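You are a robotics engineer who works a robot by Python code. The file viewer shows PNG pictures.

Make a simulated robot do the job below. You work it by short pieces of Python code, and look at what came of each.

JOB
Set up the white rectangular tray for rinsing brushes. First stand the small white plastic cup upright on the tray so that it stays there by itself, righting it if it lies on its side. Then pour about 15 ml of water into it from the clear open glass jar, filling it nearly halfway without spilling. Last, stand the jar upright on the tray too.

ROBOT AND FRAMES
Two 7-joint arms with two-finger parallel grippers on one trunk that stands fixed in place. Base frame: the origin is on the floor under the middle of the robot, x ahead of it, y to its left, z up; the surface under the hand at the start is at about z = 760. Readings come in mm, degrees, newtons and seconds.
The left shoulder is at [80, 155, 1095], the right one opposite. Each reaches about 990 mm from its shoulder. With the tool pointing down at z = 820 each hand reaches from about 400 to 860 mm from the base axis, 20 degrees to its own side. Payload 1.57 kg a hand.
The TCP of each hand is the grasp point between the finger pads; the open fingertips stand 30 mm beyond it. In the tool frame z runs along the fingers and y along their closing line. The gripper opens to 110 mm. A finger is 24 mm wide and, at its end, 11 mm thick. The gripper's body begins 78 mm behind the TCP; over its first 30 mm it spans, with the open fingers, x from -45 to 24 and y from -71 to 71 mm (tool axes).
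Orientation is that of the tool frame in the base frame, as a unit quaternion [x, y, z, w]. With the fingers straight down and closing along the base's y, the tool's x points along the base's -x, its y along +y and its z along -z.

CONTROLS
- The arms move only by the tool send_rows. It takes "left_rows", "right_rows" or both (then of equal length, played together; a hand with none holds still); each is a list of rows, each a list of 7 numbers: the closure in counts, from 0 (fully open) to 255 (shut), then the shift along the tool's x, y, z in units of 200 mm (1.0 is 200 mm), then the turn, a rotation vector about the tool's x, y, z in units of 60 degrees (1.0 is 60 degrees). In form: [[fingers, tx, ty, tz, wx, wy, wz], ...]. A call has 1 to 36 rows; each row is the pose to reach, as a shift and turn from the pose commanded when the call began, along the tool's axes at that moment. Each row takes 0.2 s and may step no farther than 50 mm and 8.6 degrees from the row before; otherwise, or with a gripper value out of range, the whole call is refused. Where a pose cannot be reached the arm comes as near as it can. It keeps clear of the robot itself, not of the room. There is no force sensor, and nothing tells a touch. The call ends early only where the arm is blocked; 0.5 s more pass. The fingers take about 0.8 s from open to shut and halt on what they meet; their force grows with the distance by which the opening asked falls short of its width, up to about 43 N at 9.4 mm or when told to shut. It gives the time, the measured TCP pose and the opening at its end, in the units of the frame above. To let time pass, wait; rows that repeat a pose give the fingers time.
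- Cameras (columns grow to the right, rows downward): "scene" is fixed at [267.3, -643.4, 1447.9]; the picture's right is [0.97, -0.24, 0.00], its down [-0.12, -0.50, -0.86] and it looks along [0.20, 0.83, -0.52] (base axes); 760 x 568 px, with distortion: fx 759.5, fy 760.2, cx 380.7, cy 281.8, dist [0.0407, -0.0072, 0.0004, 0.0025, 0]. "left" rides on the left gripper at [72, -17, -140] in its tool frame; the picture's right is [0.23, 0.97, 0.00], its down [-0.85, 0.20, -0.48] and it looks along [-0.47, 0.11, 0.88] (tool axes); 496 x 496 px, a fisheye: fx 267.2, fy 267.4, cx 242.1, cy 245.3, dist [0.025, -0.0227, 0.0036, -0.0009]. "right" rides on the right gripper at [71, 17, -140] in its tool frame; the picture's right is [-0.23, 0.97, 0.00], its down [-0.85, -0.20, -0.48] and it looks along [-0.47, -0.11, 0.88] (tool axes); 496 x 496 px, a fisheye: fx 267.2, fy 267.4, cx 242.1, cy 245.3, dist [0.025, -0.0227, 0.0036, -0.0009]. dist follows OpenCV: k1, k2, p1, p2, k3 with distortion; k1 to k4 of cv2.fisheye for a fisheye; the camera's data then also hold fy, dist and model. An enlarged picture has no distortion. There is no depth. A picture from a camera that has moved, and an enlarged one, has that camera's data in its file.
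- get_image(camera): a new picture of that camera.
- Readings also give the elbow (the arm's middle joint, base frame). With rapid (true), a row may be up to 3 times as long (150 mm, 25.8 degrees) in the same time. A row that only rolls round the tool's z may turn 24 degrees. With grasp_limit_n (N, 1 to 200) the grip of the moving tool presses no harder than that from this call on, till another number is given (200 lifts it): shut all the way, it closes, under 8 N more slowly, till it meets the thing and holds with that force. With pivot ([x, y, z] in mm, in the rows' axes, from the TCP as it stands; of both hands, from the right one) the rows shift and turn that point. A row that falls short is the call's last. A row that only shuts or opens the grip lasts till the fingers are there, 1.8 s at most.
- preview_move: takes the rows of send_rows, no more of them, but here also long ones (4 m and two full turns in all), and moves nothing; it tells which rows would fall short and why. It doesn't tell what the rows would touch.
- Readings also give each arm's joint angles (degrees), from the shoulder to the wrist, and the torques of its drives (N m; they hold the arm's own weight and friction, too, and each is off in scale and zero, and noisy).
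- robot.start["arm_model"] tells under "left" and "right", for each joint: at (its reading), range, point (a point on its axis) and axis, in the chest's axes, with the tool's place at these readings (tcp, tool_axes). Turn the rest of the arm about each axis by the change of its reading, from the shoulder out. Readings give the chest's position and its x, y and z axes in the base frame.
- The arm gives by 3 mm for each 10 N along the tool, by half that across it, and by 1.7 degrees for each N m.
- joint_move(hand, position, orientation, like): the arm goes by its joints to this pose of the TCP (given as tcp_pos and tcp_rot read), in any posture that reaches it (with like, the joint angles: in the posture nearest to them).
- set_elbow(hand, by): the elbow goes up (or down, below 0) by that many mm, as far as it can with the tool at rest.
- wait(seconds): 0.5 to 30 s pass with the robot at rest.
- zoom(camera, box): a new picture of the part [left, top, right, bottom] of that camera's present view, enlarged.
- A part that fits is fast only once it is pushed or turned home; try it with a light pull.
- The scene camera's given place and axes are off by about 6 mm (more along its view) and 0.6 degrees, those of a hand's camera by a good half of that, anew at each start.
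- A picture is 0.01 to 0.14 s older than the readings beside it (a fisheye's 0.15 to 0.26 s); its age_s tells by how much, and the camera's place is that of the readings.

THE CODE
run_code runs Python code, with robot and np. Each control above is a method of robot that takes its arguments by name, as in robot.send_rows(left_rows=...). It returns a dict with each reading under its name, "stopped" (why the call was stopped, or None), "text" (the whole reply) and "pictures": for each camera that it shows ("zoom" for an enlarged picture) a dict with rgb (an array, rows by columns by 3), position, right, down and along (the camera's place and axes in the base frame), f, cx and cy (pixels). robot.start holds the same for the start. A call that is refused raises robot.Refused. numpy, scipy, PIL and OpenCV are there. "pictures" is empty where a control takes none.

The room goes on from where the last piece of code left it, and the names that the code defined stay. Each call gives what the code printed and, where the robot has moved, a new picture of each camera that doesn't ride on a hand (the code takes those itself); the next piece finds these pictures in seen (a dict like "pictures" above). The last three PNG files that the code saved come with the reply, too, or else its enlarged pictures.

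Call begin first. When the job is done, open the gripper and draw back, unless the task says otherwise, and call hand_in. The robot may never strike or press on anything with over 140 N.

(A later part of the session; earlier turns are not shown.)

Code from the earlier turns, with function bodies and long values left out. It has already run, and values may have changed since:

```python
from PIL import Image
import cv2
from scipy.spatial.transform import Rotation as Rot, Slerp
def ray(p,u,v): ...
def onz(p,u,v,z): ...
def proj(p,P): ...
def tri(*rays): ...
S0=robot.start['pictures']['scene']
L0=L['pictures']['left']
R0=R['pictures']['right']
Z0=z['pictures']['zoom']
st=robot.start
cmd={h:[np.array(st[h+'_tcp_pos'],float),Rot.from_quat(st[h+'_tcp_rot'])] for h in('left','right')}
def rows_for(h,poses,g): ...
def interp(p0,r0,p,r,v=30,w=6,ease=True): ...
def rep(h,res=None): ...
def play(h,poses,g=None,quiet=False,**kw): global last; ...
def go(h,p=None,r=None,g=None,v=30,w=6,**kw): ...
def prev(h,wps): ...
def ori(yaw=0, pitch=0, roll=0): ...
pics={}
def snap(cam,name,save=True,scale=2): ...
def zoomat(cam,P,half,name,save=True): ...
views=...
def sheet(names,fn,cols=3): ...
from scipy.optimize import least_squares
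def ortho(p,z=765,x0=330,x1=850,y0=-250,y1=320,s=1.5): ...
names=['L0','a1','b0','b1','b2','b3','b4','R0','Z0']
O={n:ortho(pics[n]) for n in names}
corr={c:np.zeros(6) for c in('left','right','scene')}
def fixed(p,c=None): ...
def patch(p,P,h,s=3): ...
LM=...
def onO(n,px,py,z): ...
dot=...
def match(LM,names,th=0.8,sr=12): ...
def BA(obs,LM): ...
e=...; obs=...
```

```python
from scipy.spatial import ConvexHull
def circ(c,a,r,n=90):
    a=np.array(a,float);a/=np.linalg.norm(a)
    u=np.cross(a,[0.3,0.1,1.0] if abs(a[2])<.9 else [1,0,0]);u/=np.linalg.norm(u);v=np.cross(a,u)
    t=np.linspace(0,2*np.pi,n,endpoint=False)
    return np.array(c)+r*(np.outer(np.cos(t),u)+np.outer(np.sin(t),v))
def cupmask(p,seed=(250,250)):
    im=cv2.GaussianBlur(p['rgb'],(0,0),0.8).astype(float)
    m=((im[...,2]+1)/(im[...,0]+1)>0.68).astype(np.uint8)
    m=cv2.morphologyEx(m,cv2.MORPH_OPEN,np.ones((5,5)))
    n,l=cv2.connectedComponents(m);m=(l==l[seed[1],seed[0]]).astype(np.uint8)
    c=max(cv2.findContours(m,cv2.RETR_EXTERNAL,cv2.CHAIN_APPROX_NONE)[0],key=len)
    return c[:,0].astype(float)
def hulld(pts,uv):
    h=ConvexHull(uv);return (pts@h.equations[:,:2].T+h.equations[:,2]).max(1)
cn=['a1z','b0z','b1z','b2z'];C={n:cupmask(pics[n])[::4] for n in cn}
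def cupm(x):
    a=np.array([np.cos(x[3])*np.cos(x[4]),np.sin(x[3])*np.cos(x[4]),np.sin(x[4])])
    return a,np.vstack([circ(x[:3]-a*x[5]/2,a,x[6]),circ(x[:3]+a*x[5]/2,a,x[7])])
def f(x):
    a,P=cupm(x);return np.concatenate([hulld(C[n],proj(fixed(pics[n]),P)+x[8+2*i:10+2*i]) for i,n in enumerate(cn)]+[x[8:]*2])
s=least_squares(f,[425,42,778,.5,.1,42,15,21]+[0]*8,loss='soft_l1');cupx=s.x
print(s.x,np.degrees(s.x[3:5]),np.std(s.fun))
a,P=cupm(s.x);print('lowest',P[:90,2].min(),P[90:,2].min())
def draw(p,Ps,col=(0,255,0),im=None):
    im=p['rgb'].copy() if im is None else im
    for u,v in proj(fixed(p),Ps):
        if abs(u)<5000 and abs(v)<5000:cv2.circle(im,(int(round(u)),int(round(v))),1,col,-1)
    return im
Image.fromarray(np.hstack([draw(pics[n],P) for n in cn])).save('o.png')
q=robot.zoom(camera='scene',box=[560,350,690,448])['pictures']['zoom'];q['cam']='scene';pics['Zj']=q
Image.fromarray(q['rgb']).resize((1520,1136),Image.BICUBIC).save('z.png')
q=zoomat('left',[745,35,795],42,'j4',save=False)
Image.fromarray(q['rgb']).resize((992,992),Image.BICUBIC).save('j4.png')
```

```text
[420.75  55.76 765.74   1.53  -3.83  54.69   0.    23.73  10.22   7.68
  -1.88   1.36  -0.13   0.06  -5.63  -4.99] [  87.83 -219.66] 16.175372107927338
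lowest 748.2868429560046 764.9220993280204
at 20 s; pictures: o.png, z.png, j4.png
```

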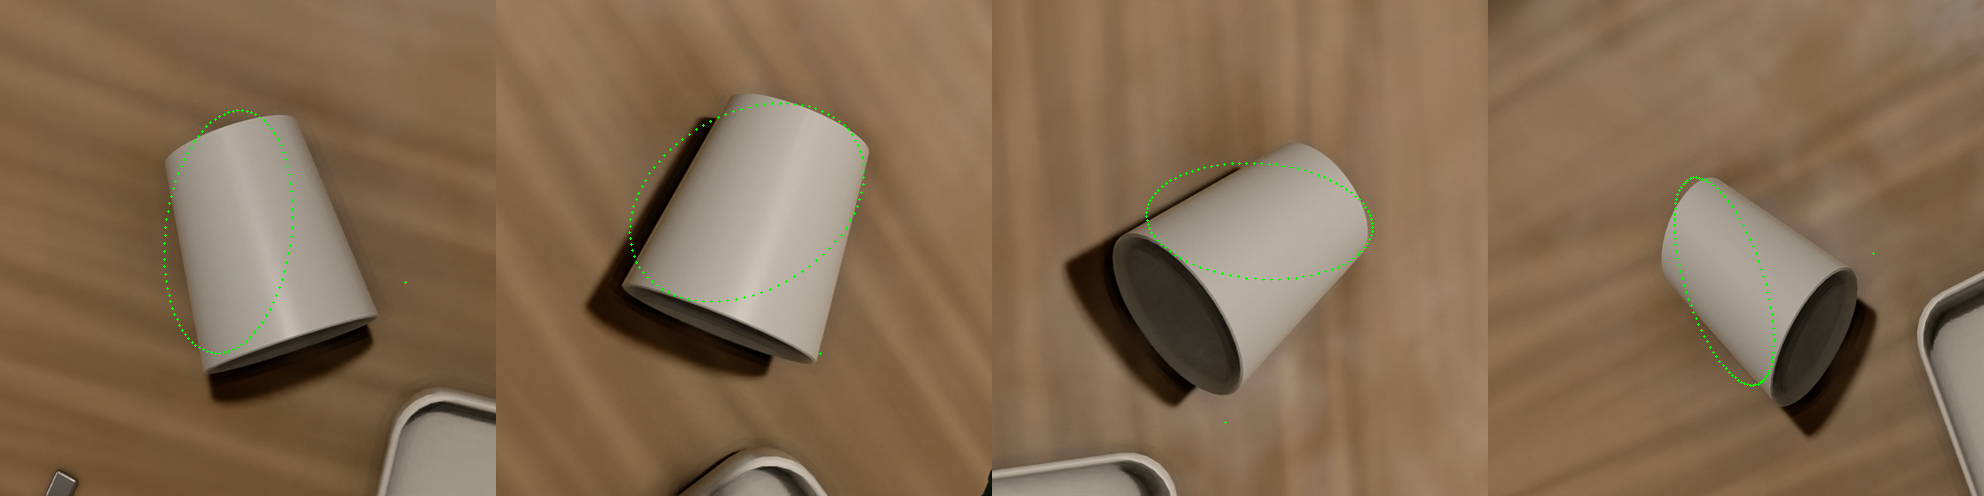

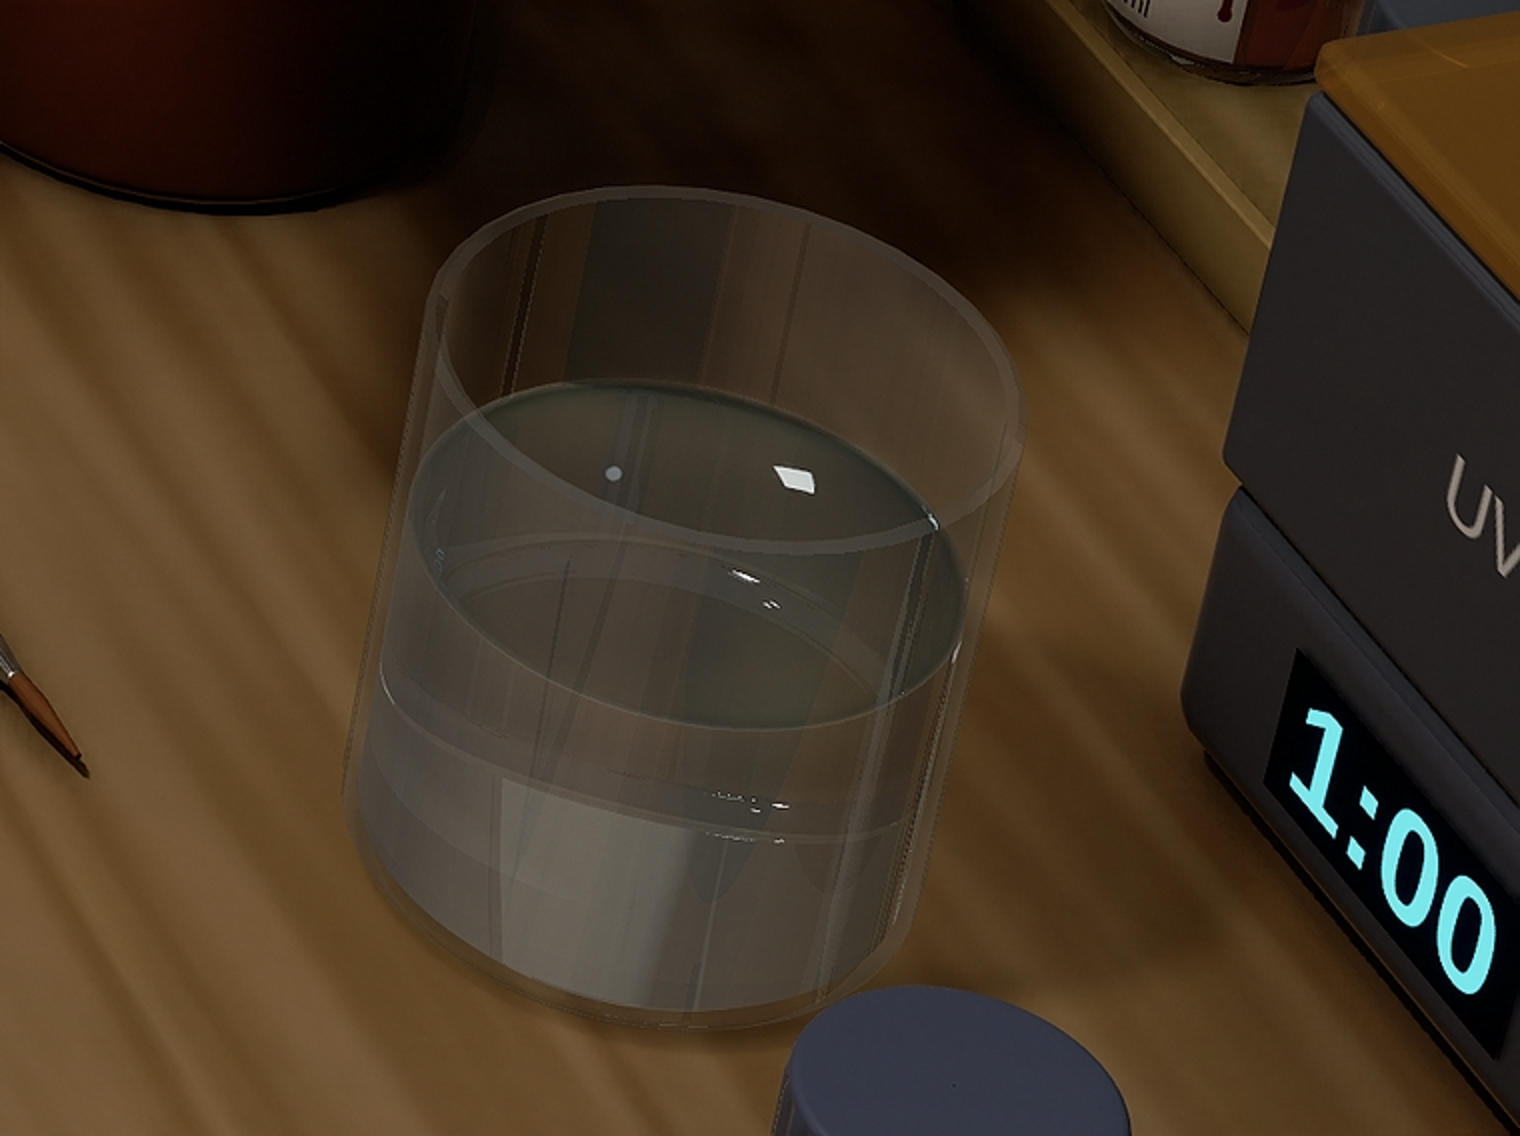

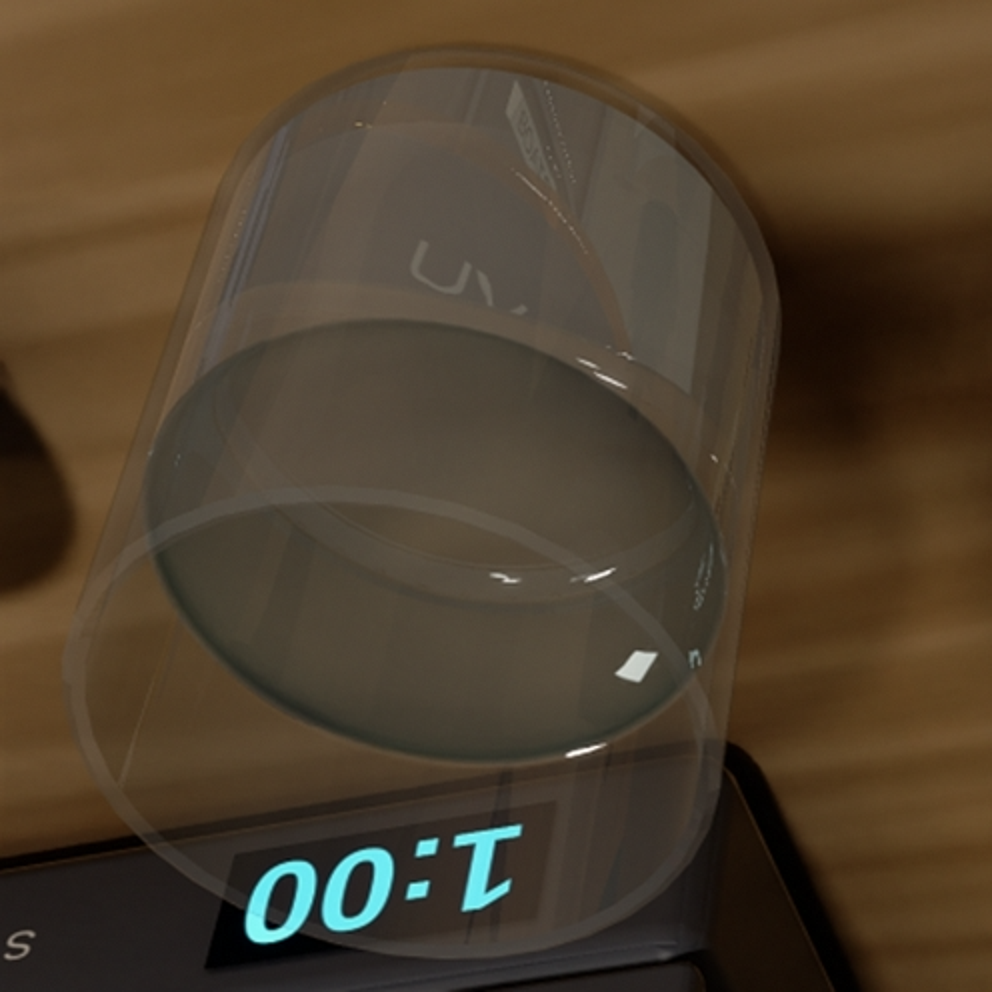

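```python
for k in ['rtip','yend','ktip','t3','t4']: LM.pop(k)
obs=[o for o in obs if o[0] in LM]
im=draw(Z0,[LM[k][0] for k in LM]);
sobs=[('roda','Z0',(224,367),1),('rodb','Z0',(411,377),1),('bend','Z0',(291,87),1),('kend','Z0',(344,70),1),('rend','Z0',(373,89),1),('orange','Z0',(700,484),1),('grey','Z0',(689,377),1),('blue','Z0',(659,308),1)]
e=BA(obs+sobs,LM);print(corr,e[-8:])
def cupmask(p,seed=(250,250),th=0.74):
    im=cv2.GaussianBlur(p['rgb'],(0,0),0.8).astype(float)
    m=((im[...,1]+1)/(im[...,0]+1)>0.86).astype(np.uint8)
    m=cv2.morphologyEx(m,cv2.MORPH_OPEN,np.ones((5,5)))
    n,l=cv2.connectedComponents(m);m=(l==l[seed[1],seed[0]]).astype(np.uint8)
    c=max(cv2.findContours(m,cv2.RETR_EXTERNAL,cv2.CHAIN_APPROX_NONE)[0],key=len)
    return c[:,0].astype(float)
C={n:cupmask(pics[n])[::4] for n in cn}
s=least_squares(f,[422,38,778,.5,.1,42,15,21]+[0]*8,loss='soft_l1',x_scale=[1,1,1,.02,.02,1,1,1]+[1]*8);cupx=s.x
print(s.x,np.degrees(s.x[3:5]),np.std(s.fun))
a,P=cupm(s.x);print('lowest',P[:90,2].min(),P[90:,2].min())
ims=[]
for n in cn:
    im=draw(pics[n],P)
    for u,v in C[n]:im[int(v),int(u)]=(255,0,0)
    ims.append(im)
Image.fromarray(np.hstack(ims)).save('o.png')
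Image.fromarray(np.clip(pics['b3z']['rgb']*1.5,0,255).astype(np.uint8)).resize((992,992),Image.BICUBIC).save('j3.png')
```

```text
{'left': array([-2.06, -0.25, -0.77, -0.03,  0.22,  0.31]), 'right': array([-2.37,  1.94,  0.08, -0.21, -0.1 ,  0.04]), 'scene': array([-1.88,  1.63,  1.6 , -0.34, -0.5 , -0.13])} [0.46 0.39 0.57 1.14 0.42 0.88 0.4  0.55]
[413.17  39.09 755.46   0.52   0.23  39.61  15.57  20.84   0.65  34.98
   4.91  25.73   7.4   -4.18  -3.4    4.78] [29.87 13.32] 13.082475162359593
lowest 735.7562484348528 739.7587764023958
at 20 s; pictures: o.png, j3.png
```

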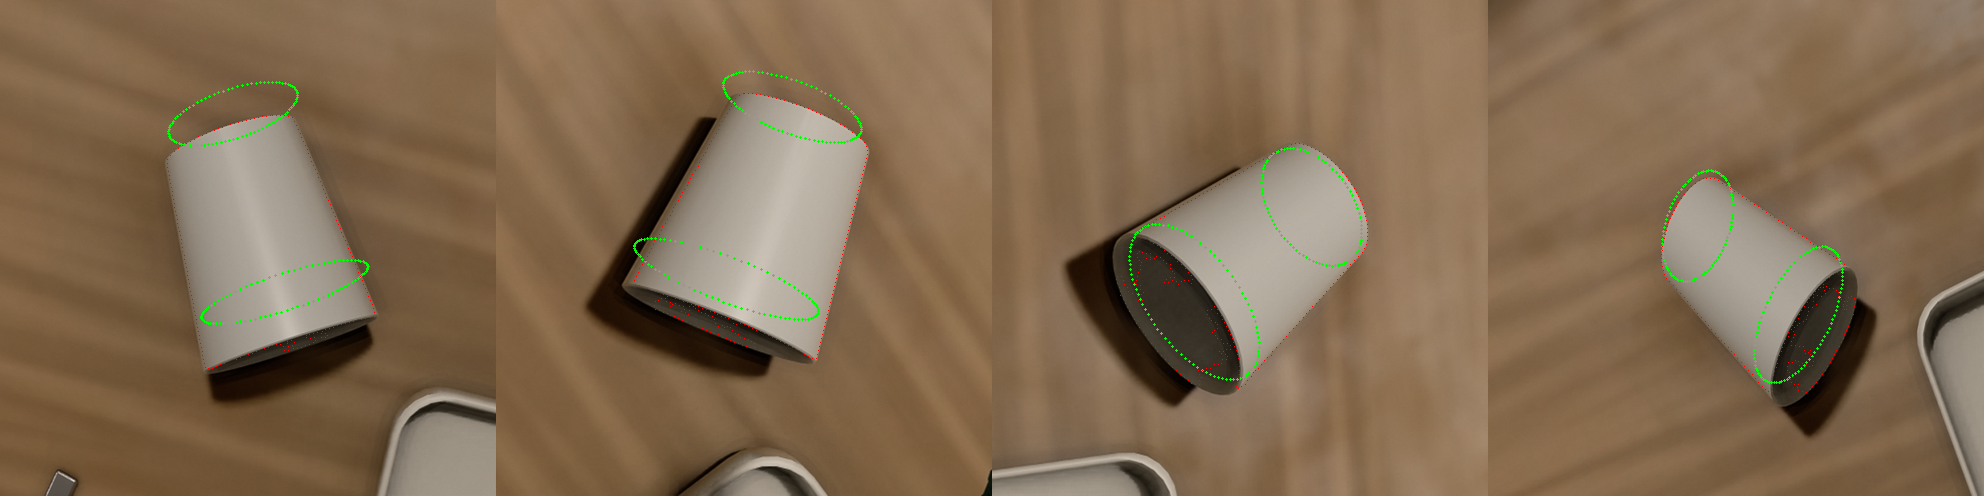

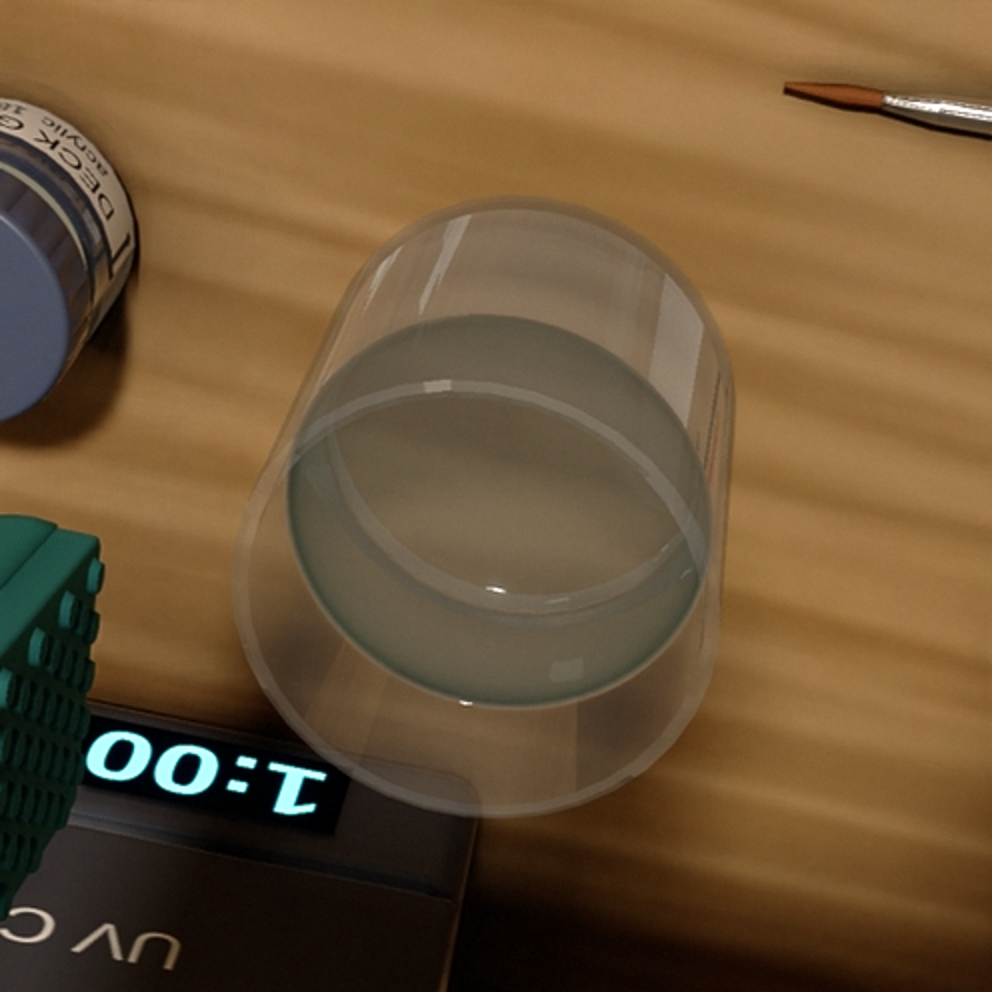

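```python
for n in cn:
    c=cupmask(pics[n]);d=hulld(c,c);C[n]=c[d>-1.2][::3]
def f(x):
    a,P=cupm(x);return np.concatenate([hulld(C[n],proj(fixed(pics[n]),P)) for i,n in enumerate(cn)])
s=least_squares(f,[422,38,778,.5,.1,42,15,21],loss='soft_l1',f_scale=3,x_scale=[1,1,1,.02,.02,1,1,1]);cupx=s.x
print(s.x,np.degrees(s.x[3:5]),np.std(s.fun))
a,P=cupm(s.x);print('lowest',P[:90,2].min(),P[90:,2].min())
ims=[]
for n in cn:
    im=draw(pics[n],P)
    for u,v in C[n]:im[int(v),int(u)]=(255,0,0)
    ims.append(im)
Image.fromarray(np.hstack(ims)).save('o.png')
J={'j4':dict(rim=[(62,670),(200,508),(320,486),(450,502),(560,552),(650,620),(690,870),(620,930),(500,957),(400,948),(300,918),(200,868),(120,790),(75,720)],
 wat=[(146,490),(180,400),(270,338),(390,317),(520,340),(630,405),(700,490),(725,590),(690,685),(600,748),(500,765),(400,748),(280,695),(190,605)],
 bot=[(460,42),(350,62),(260,130),(600,75),(700,150)]),
 'Zj':dict(rim=[(428,300),(470,235),(560,193),(650,184),(760,198),(880,245),(980,320),(1027,420),(1005,490),(930,535),(790,556),(680,543),(560,495),(470,420)],
 wat=[(413,510),(450,430),(540,388),(640,380),(760,402),(880,462),(950,545),(965,610),(930,675),(860,715),(750,730),(620,710),(500,650),(435,575)],
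 bot=[(343,800),(375,885),(450,955),(560,1010),(690,1030),(780,1018)]),
 'b3z':dict(rim=[(233,580),(252,495),(330,412),(440,380),(540,392),(640,450),(700,525),(715,670),(670,750),(600,798),(510,817),(400,800),(310,748),(255,675)],
 wat=[(288,490),(320,395),(400,330),(490,314),(600,345),(680,425),(708,520),(685,615),(620,680),(520,708),(420,690),(340,625),(300,555)],
 bot=[(530,196),(450,207),(380,252),(620,218),(690,280)])}
def circd(p,uv,c,r):
    out=[]
    for u,v in uv:
        Q=onz(p,u,v,c[2]);out.append(np.hypot(*(Q-c)[:2])-r)
    return out
def fj(x):
    r=[]
    for i,(n,D) in enumerate(J.items()):
        p=fixed(pics[n]);cx=x[:2]+x[8+2*i:10+2*i]
        for j,k in enumerate(['rim','wat','bot']):
            r+=circd(p,(np.array(D[k])-0.5)/2,np.array([*cx,x[2+2*j]]),x[3+2*j])
    return np.array(r+list(x[8:]*0.5))
s=least_squares(fj,[740,20,830,30,800,28,760,30]+[0]*6);print(s.x,np.std(s.fun));jx=s.x
```

```text
[420.24  42.31 774.83   0.52   0.12  42.66  14.42  20.77] [30.01  7.1 ] 2.3945006732158354
lowest 757.8941882100644 756.8713867918575
[738.9   30.82 830.53  31.98 804.29  29.81 761.93  31.46   0.57  -0.62
  -0.42   0.13  -0.14   0.5 ] 0.4458450016266577
at 20 s; pictures: o.png
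```

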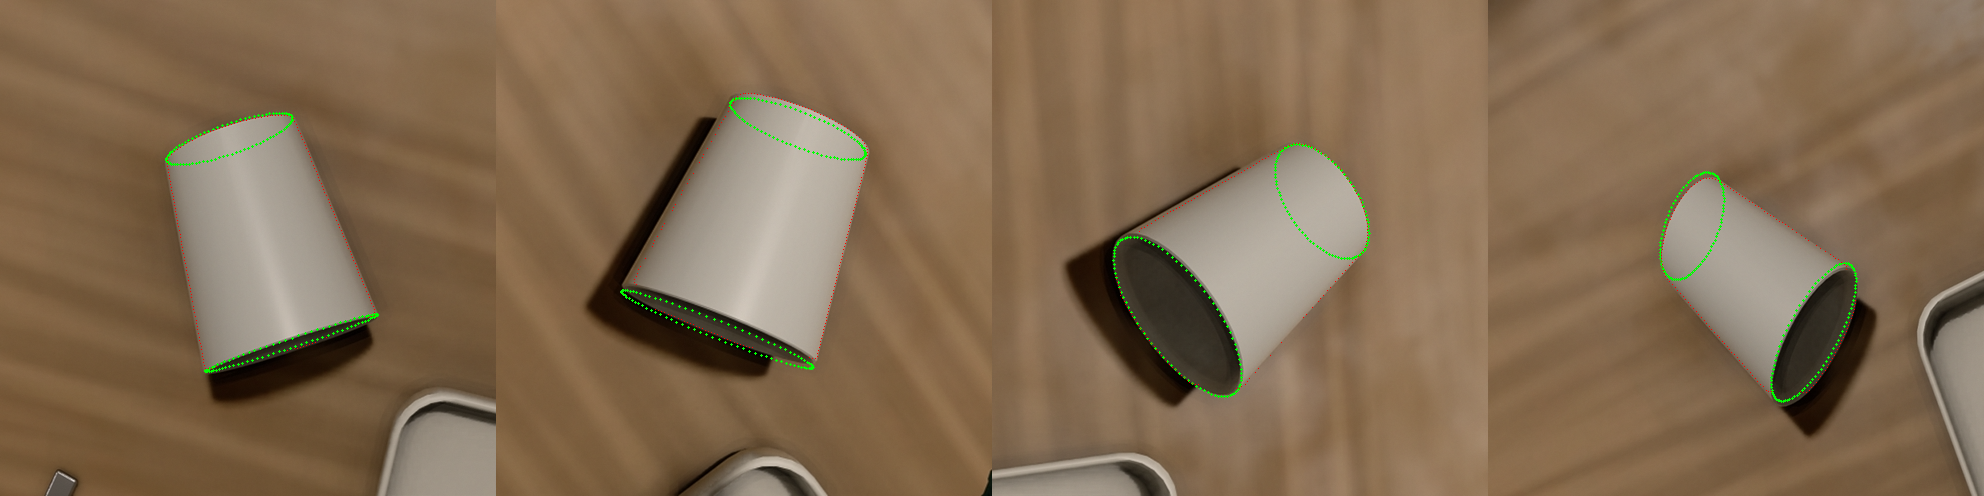

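```python
print('wall',onz(fixed(L0),640/2,480/2,0),onz(fixed(L0),735/2,180/2,0))
ac=Rot.from_euler('z',30,degrees=True).apply([np.cos(np.radians(8.3)),0,np.sin(np.radians(8.3))])
cc=np.array([420.3,42.3,776.5])
G=cc+12*ac
Rg=ori(30,-42);d=Rg.apply([0,0,1])
Pg=G-d*(30-9)
print(G,Pg)
tipc=Pg+30*d;print(tipc,tipc+Rg.apply([12,0,0]),tipc-Rg.apply([12,0,0]))
prev('left',[([560,100,930],ori(0,0)),(Pg-d*80,Rg),(Pg,Rg),(Pg+[0,0,100],Rg),([500,140,900],ori(-20,0)),([500,145,900],ori(-75,40)),([500,145,810],ori(-75,40))])
```

```text
wall [1070.77  883.61    0.  ] [221.21 868.31  -0.  ]
[430.58  48.24 778.23] [442.75  55.26 793.84]
[425.37  45.23 771.54] [417.65  40.77 779.57] [433.09  49.68 763.51]
every row is in reach
at 20 s; pictures: scene
```

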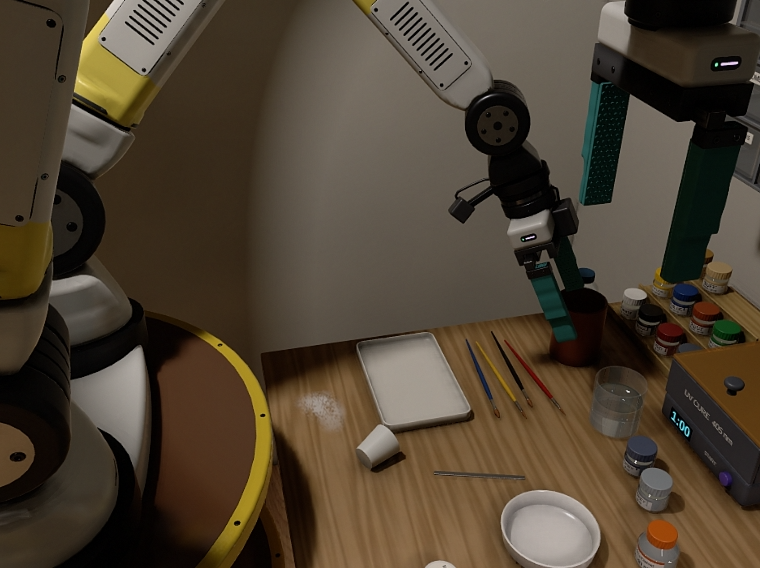

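```python
cnt=lambda mm:255*(1-mm/110)
go('left',[560,100,930],ori(0,0),g=cnt(62))
go('left',Pg-d*45,Rg)
last=robot.wait(seconds=0.6);rep('left')
p=snap('left','c0',save=False)
q=zoomat('left',cc,70,'c0z',save=False)
a,P=cupm(cupx)
def tipbox(h,op,at=None):
    p,r=at or (np.array(last[h+'_tcp_pos']),Rot.from_quat(last[h+'_tcp_rot']))
    pts=[]
    for s in(-1,1):
        for x in np.linspace(-12,12,13):
            pts+=[[x,s*op/2,30],[x,s*(op/2+11),30]]
    return p+r.apply(pts)
im=draw(q,P);im=draw(q,tipbox('left',last['left_opening']),(255,0,0),im);im=draw(q,tipbox('left',last['left_opening'],(Pg,Rg)),(255,255,0),im)
Image.fromarray(np.hstack([p['rgb'],im])).resize((1488,744)).save('o.png')
```

```text
left t 22.5 pos [557.4 100.  930.7] err [-2.6  0.   0.7] rerr [ 0.11 -0.11 -0.11] open 61.7 q [-6.5, 30.4, 1.9, 111.1, -15.7, 40.6, 20.2] elb [308.8, 179.1, 1414.6] stop None
left t 25.2 pos [468.3  71.  827.3] err [-0.53  0.68  0.02] rerr [ 0.12  0.01 -0.24] open 61.7 q [6.0, 52.6, 6.7, 100.8, 7.4, 63.1, 27.1] elb [412.0, 219.0, 1292.4] stop None
left t 25.8 pos [468.1  71.2 827.4] err [-0.73  0.88  0.12] rerr [ 0.2  -0.13 -0.16] open 61.7 q [6.0, 52.5, 6.6, 100.8, 7.4, 63.1, 27.1] elb [413.3, 220.4, 1294.6] stop None
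at 26 s; pictures: scene, o.png
```

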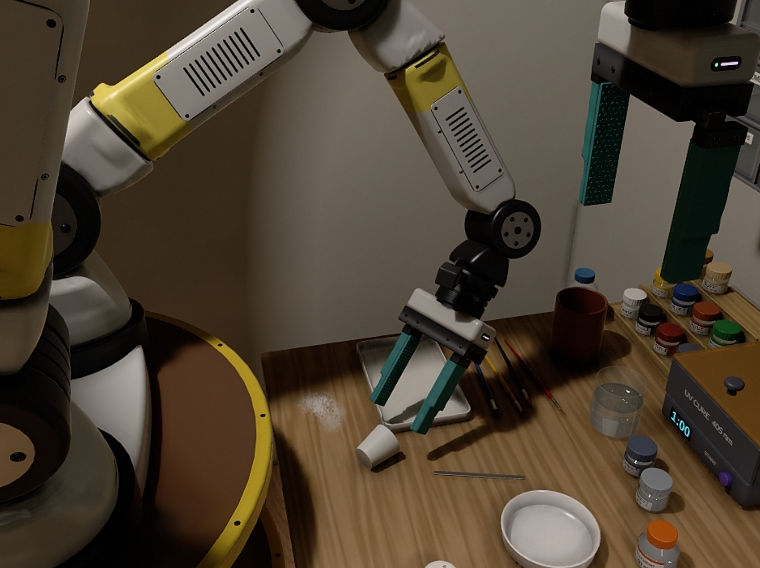

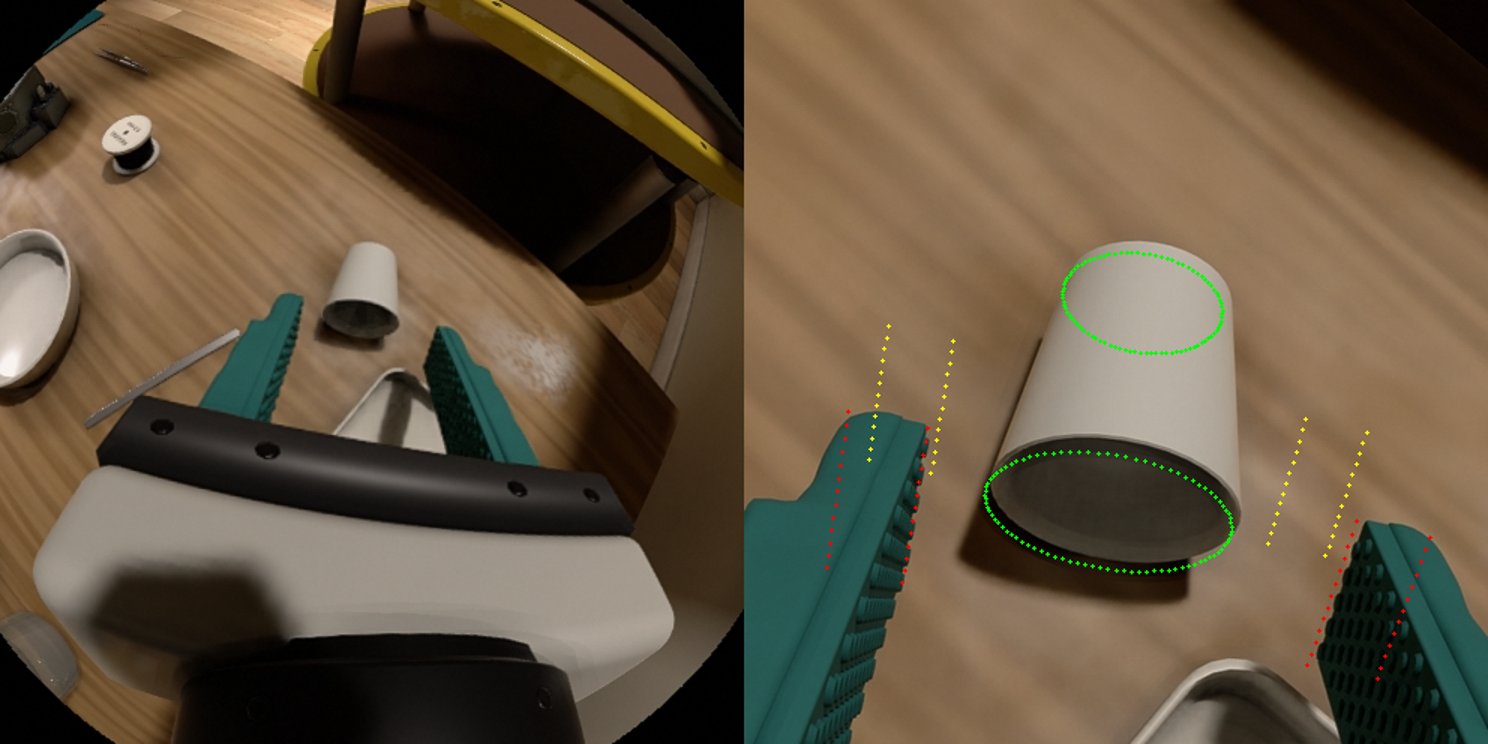

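```python
c=cupmask(pics['c0z'],(265,240));C['c0z']=c[hulld(c,c)>-1.2][::3];cn.append('c0z')
s=least_squares(f,cupx,loss='soft_l1',f_scale=3,x_scale=[1,1,1,.02,.02,1,1,1]);cupx=s.x
print(s.x,np.degrees(s.x[3:5]),np.std(s.fun))
a,P=cupm(s.x);print('lowest',P[:90,2].min(),P[90:,2].min())
cc=np.array([cupx[0],cupx[1],777.3]);G=cc+12*ac;Pg=G-d*21
go('left',Pg-d*15,Rg,v=10)
go('left',Pg,Rg,v=5)
last=robot.wait(seconds=0.5);rep('left')
q=zoomat('left',cc,70,'c1z',save=False)
z1=zoomat('scene',cc,50,'c1s',save=False)
Image.fromarray(np.hstack([cv2.resize(q['rgb'],(568,568)),z1['rgb']])).save('o.png')
```

```text
[420.23  42.36 776.58   0.52   0.13  42.3   14.35  20.53] [30.03  7.31] 3.152347740132442
lowest 759.660110770503 758.9119254700906
left t 27.0 pos [449.8  59.8 807.4] err [-1.58 -0.54  1.61] rerr [-0.01  0.08 -0.21] open 61.7 q [5.5, 54.1, 6.8, 103.6, 7.8, 58.7, 26.9] elb [419.2, 214.1, 1284.0] stop None
left t 28.0 pos [441.6  56.9 795.6] err [-1.08  1.58  0.96] rerr [ 0.26 -0.11 -0.3 ] open 61.7 q [5.3, 55.0, 6.9, 104.9, 8.0, 56.4, 26.7] elb [423.1, 212.4, 1279.9] stop None
left t 28.5 pos [441.6  57.  795.6] err [-1.08  1.68  0.96] rerr [ 0.26 -0.11 -0.3 ] open 61.7 q [5.3, 55.0, 6.9, 104.9, 8.0, 56.4, 26.7] elb [423.1, 212.4, 1279.9] stop None
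at 29 s; pictures: scene, o.png
```

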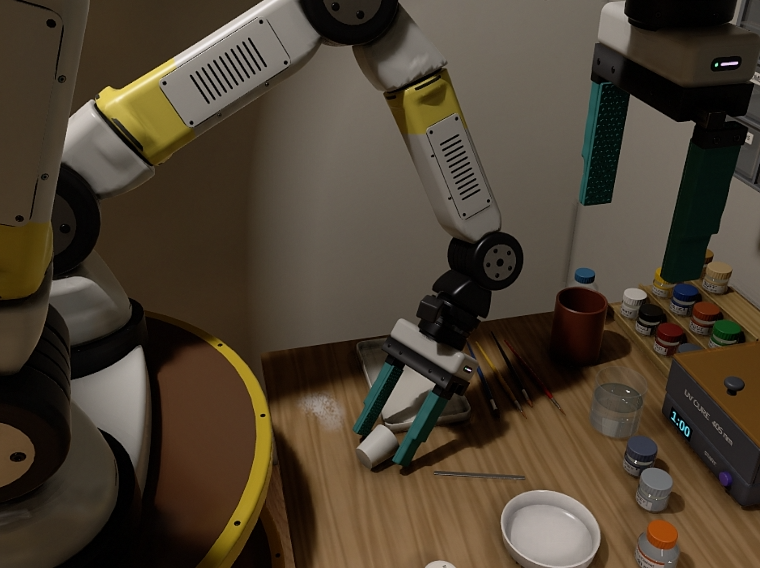

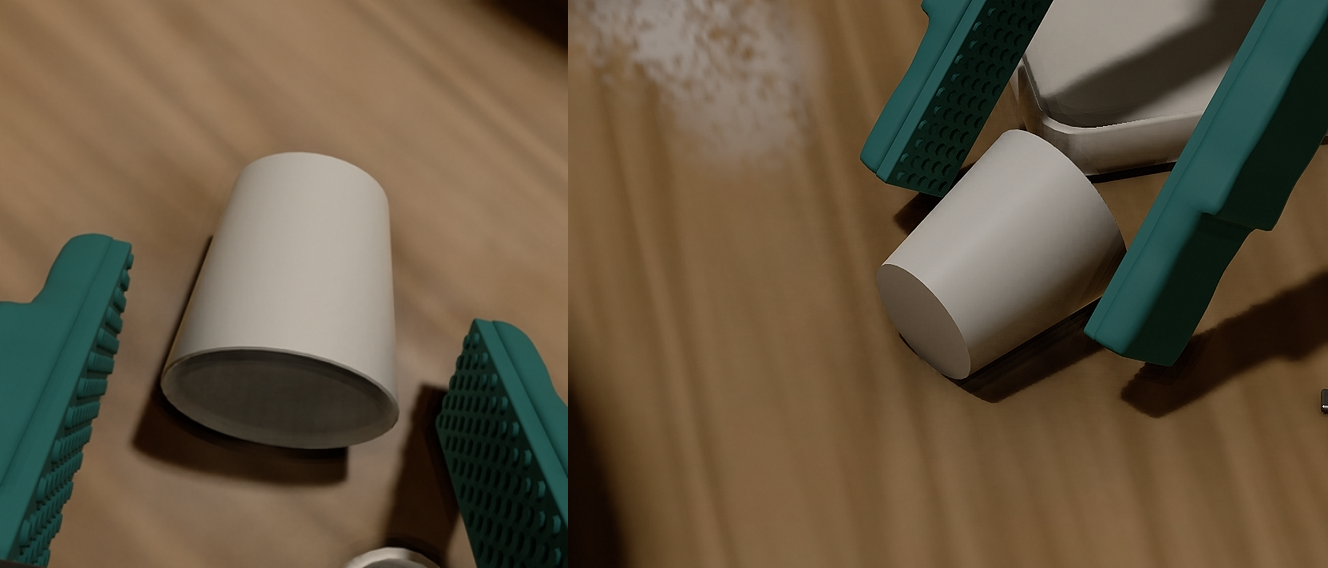

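```python
def setgrip(h,g,n=1,**kw): return play(h,[tuple(cmd[h])]*n,g,**kw)
setgrip('left',255,grasp_limit_n=6)
last=robot.wait(seconds=1.0);rep('left')
zoomat('left',cc,70,'c2z',save=False)
go('left',Pg+[0,0,40],v=10)
last=robot.wait(seconds=0.5);rep('left')
zoomat('left',cc+[0,0,40],70,'c3z',save=False)
z1=zoomat('scene',cc+[0,0,40],50,'c3s',save=False)
Image.fromarray(np.hstack([cv2.resize(pics['c2z']['rgb'],(568,568)),cv2.resize(pics['c3z']['rgb'],(568,568)),z1['rgb']])).save('o.png')
```

```text
left t 31.3 pos [441.3  56.5 795.3] err [-1.38  1.18  0.66] rerr [ 0.1   0.11 -0.25] open 40.6 q [5.3, 55.2, 6.9, 104.8, 8.0, 56.6, 26.7] elb [421.5, 213.0, 1280.9] stop None
left t 32.3 pos [441.3  56.5 795.3] err [-1.38  1.18  0.66] rerr [ 0.1   0.11 -0.25] open 40.6 q [5.3, 55.2, 6.9, 104.8, 8.0, 56.6, 26.7] elb [422.3, 213.1, 1282.8] stop None
left t 33.6 pos [441.2  57.4 835.5] err [-1.48  2.08  0.86] rerr [ 0.1   0.11 -0.25] open 40.6 q [4.9, 50.0, 7.3, 106.5, 8.6, 59.8, 27.7] elb [403.6, 212.2, 1308.8] stop None
left t 34.1 pos [441.   57.4 835.1] err [-1.68  2.08  0.46] rerr [ 0.03  0.09 -0.11] open 40.6 q [4.9, 50.1, 7.3, 106.5, 8.6, 59.8, 27.6] elb [404.3, 212.5, 1310.7] stop None
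at 34 s; pictures: scene, o.png
```

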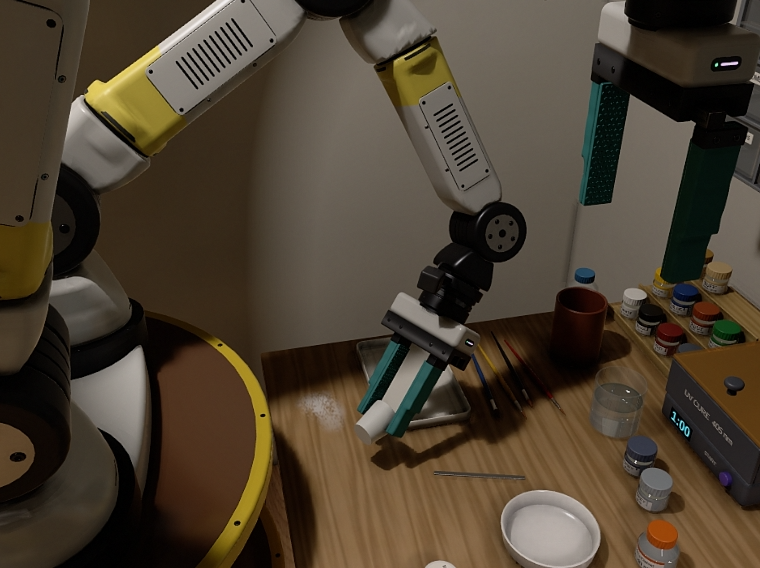

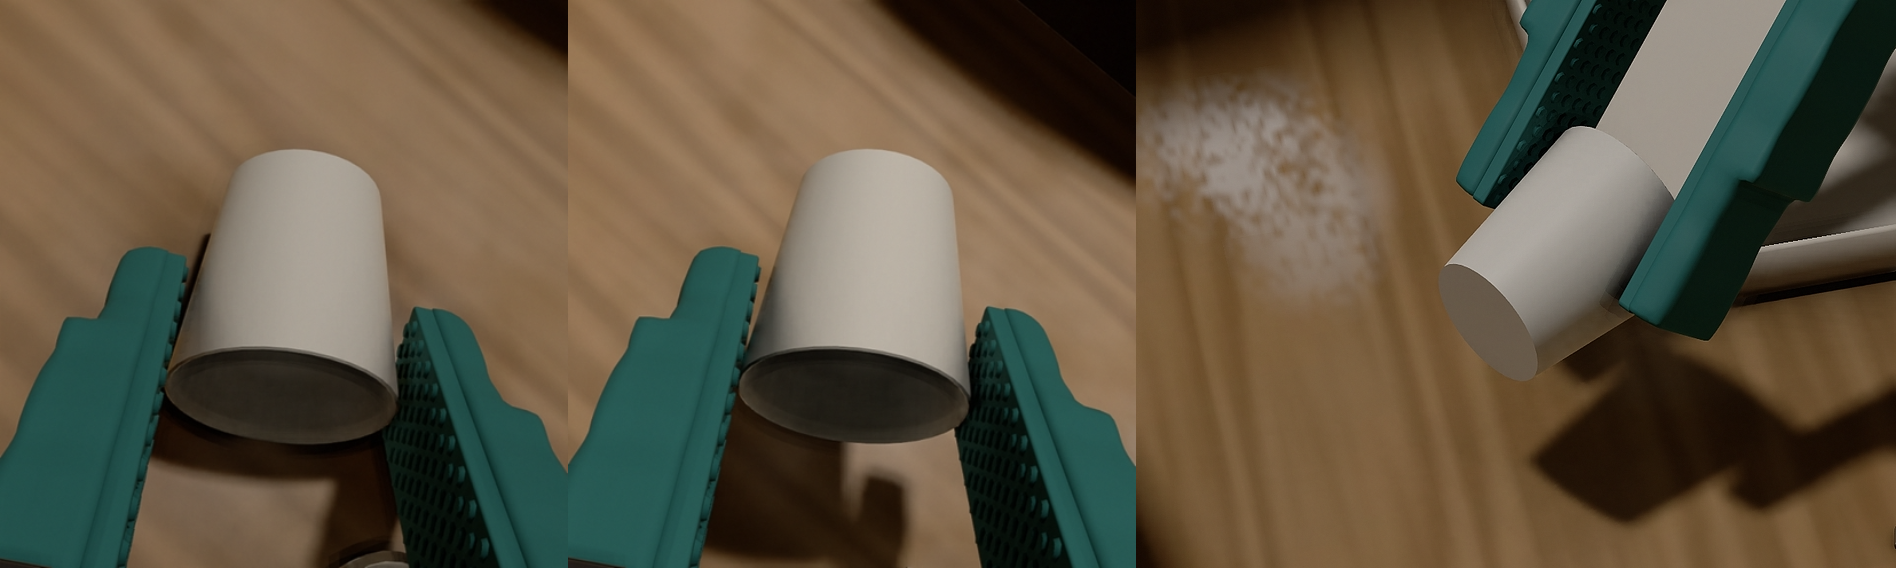

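```python
pm,rm=np.array(last['left_tcp_pos']),Rot.from_quat(last['left_tcp_rot'])
cup_t=Rg.inv().apply(cc-np.array([441.3,56.5,795.3]));ax_t=Rg.inv().apply(ac)
Rp=ori(-80,39.7);print(Rp.apply(ax_t),Rp.apply(cup_t))
CUP=np.array([502,130,762.5])
Pp=CUP+[0,0,21.2]-Rp.apply(cup_t);print(Pp)
prev('left',[(Pg+[0,0,100],Rg),([500,140,900],ori(-20,0)),(Pp+[0,0,60],Rp),(Pp,Rp)])
go('left',Pg+[20,20,100],Rg)
go('left',[500,140,900],ori(-20,0))
go('left',Pp+[0,0,35],Rp)
last=robot.wait(seconds=0.6);rep('left')
zoomat('left',CUP+[0,0,56],70,'d0z',save=False)
zoomat('scene',CUP+[0,0,45],50,'d0s',save=False)
zoomat('right',CUP+[0,0,45],42,'d0r',save=False)
def cupP(base,a=(0,0,1)):
    a=np.array(a,float);return np.vstack([circ(base,a,14.35,50),circ(base+a*42.3,a,20.55,60)])
pm,rm=np.array(last['left_tcp_pos']),Rot.from_quat(last['left_tcp_rot'])
P=cupP(pm+rm.apply(cup_t-21.15*ax_t),rm.apply(ax_t))
def show(ims,fn='o.png',H=620):
    Image.fromarray(np.hstack([cv2.resize(i,(int(i.shape[1]*H/i.shape[0]),H),interpolation=cv2.INTER_CUBIC) for i in ims])).save(fn)
show([draw(pics[n],P) for n in('d0z','d0s','d0r')])
```

```text
[-0.  0.  1.] [  0.77 -14.24 -27.65]
[501.23 144.24 811.35]
every row is in reach
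left t 35.1 pos [460.9  73.6 895.2] err [-1.78 -1.72  0.56] rerr [ 0.1   0.11 -0.25] open 40.6 q [5.6, 44.2, 7.0, 103.5, 8.3, 68.6, 28.2] elb [378.7, 219.4, 1345.1] stop None
left t 38.5 pos [497.8 140.8 900.8] err [-2.2  0.8  0.8] rerr [-0.02 -0.11  0.19] open 40.6 q [2.3, 27.1, 6.3, 123.8, -23.3, 31.7, 3.6] elb [293.6, 211.9, 1419.7] stop None
left t 42.4 pos [500.5 144.9 845.6] err [-0.73  0.66 -0.75] rerr [-0.18 -0.28  0.01] open 40.6 q [64.4, 56.1, 55.0, 123.7, -29.9, 25.6, -75.9] elb [256.1, 470.7, 1246.6] stop None
left t 43.0 pos [500.4 145.1 845.7] err [-0.83  0.86 -0.65] rerr [-0.11 -0.2  -0.02] open 40.6 q [64.4, 56.1, 55.0, 123.7, -29.9, 25.6, -75.9] elb [255.8, 472.4, 1246.9] stop None
at 43 s; pictures: scene
```

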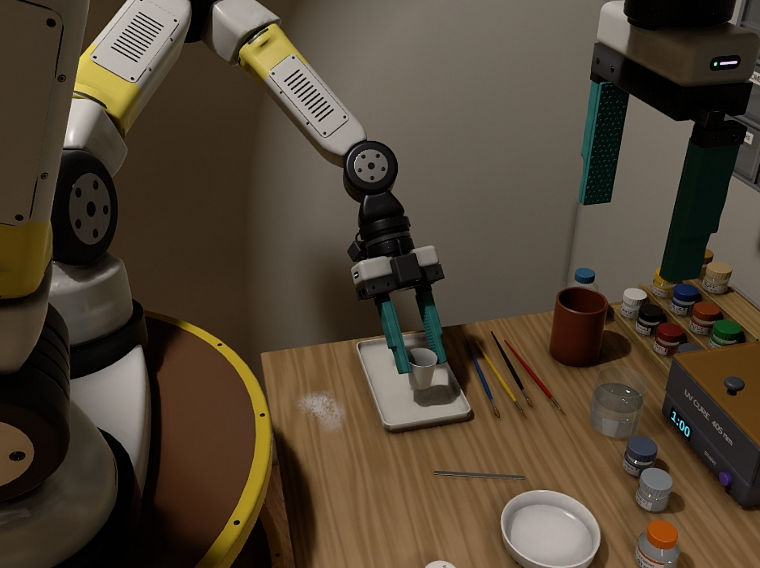

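View /workdir/runs/start0/o.png

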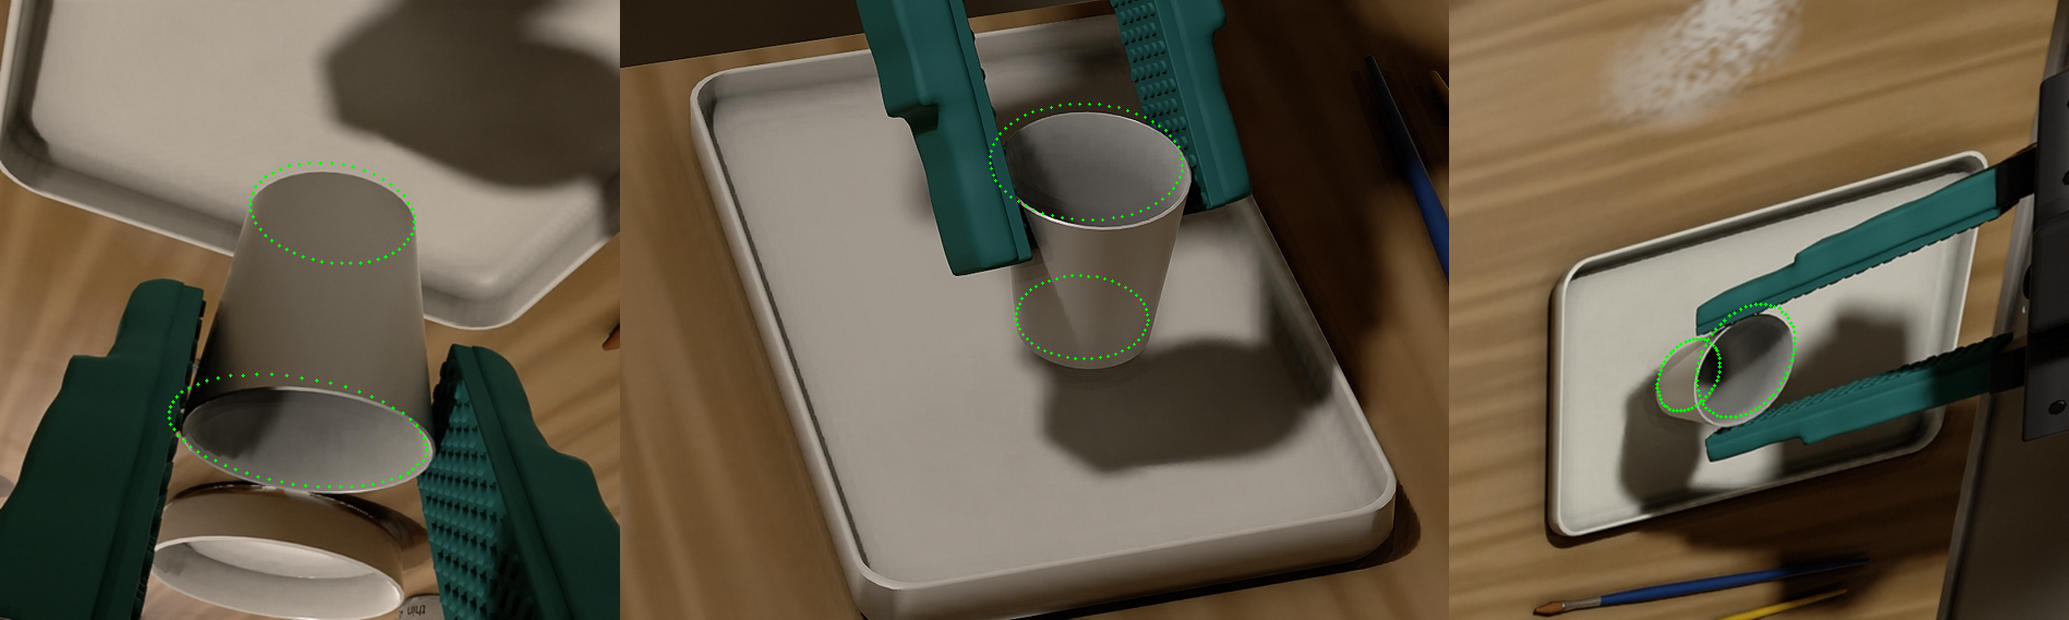

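```python
def show(ims,fn='o.png',W=1800):
    H=int(W/sum(i.shape[1]/i.shape[0] for i in ims));H=min(H,1000)
    Image.fromarray(np.hstack([cv2.resize(i,(int(i.shape[1]*H/i.shape[0]),H),interpolation=cv2.INTER_CUBIC) for i in ims])).save(fn)
go('left',Pp+[0,0,10],v=8)
go('left',Pp+[0,0,3],v=2)
last=robot.wait(seconds=0.6);rep('left')
zoomat('left',CUP+[0,0,21],55,'d1z',save=False)
zoomat('scene',CUP+[0,0,21],48,'d1s',save=False)
show([pics[n]['rgb'] for n in('d1z','d1s')])
```

```text
left t 44.1 pos [500.6 143.8 821.9] err [-0.63 -0.44  0.55] rerr [-0.2  -0.31 -0.06] open 40.6 q [63.0, 58.5, 52.1, 122.8, -31.7, 23.7, -76.5] elb [266.6, 475.4, 1228.5] stop None
left t 45.3 pos [499.9 142.9 814.2] err [-1.33 -1.34 -0.15] rerr [-0.22 -0.16 -0.11] open 40.6 q [62.6, 59.2, 51.2, 122.6, -32.2, 23.1, -76.6] elb [268.0, 475.5, 1225.6] stop None
left t 45.9 pos [500.  143.1 814.3] err [-1.23 -1.14 -0.05] rerr [-0.22 -0.16 -0.11] open 40.6 q [62.6, 59.2, 51.2, 122.6, -32.1, 23.1, -76.6] elb [269.0, 474.6, 1225.9] stop None
at 46 s; pictures: scene, o.png
```

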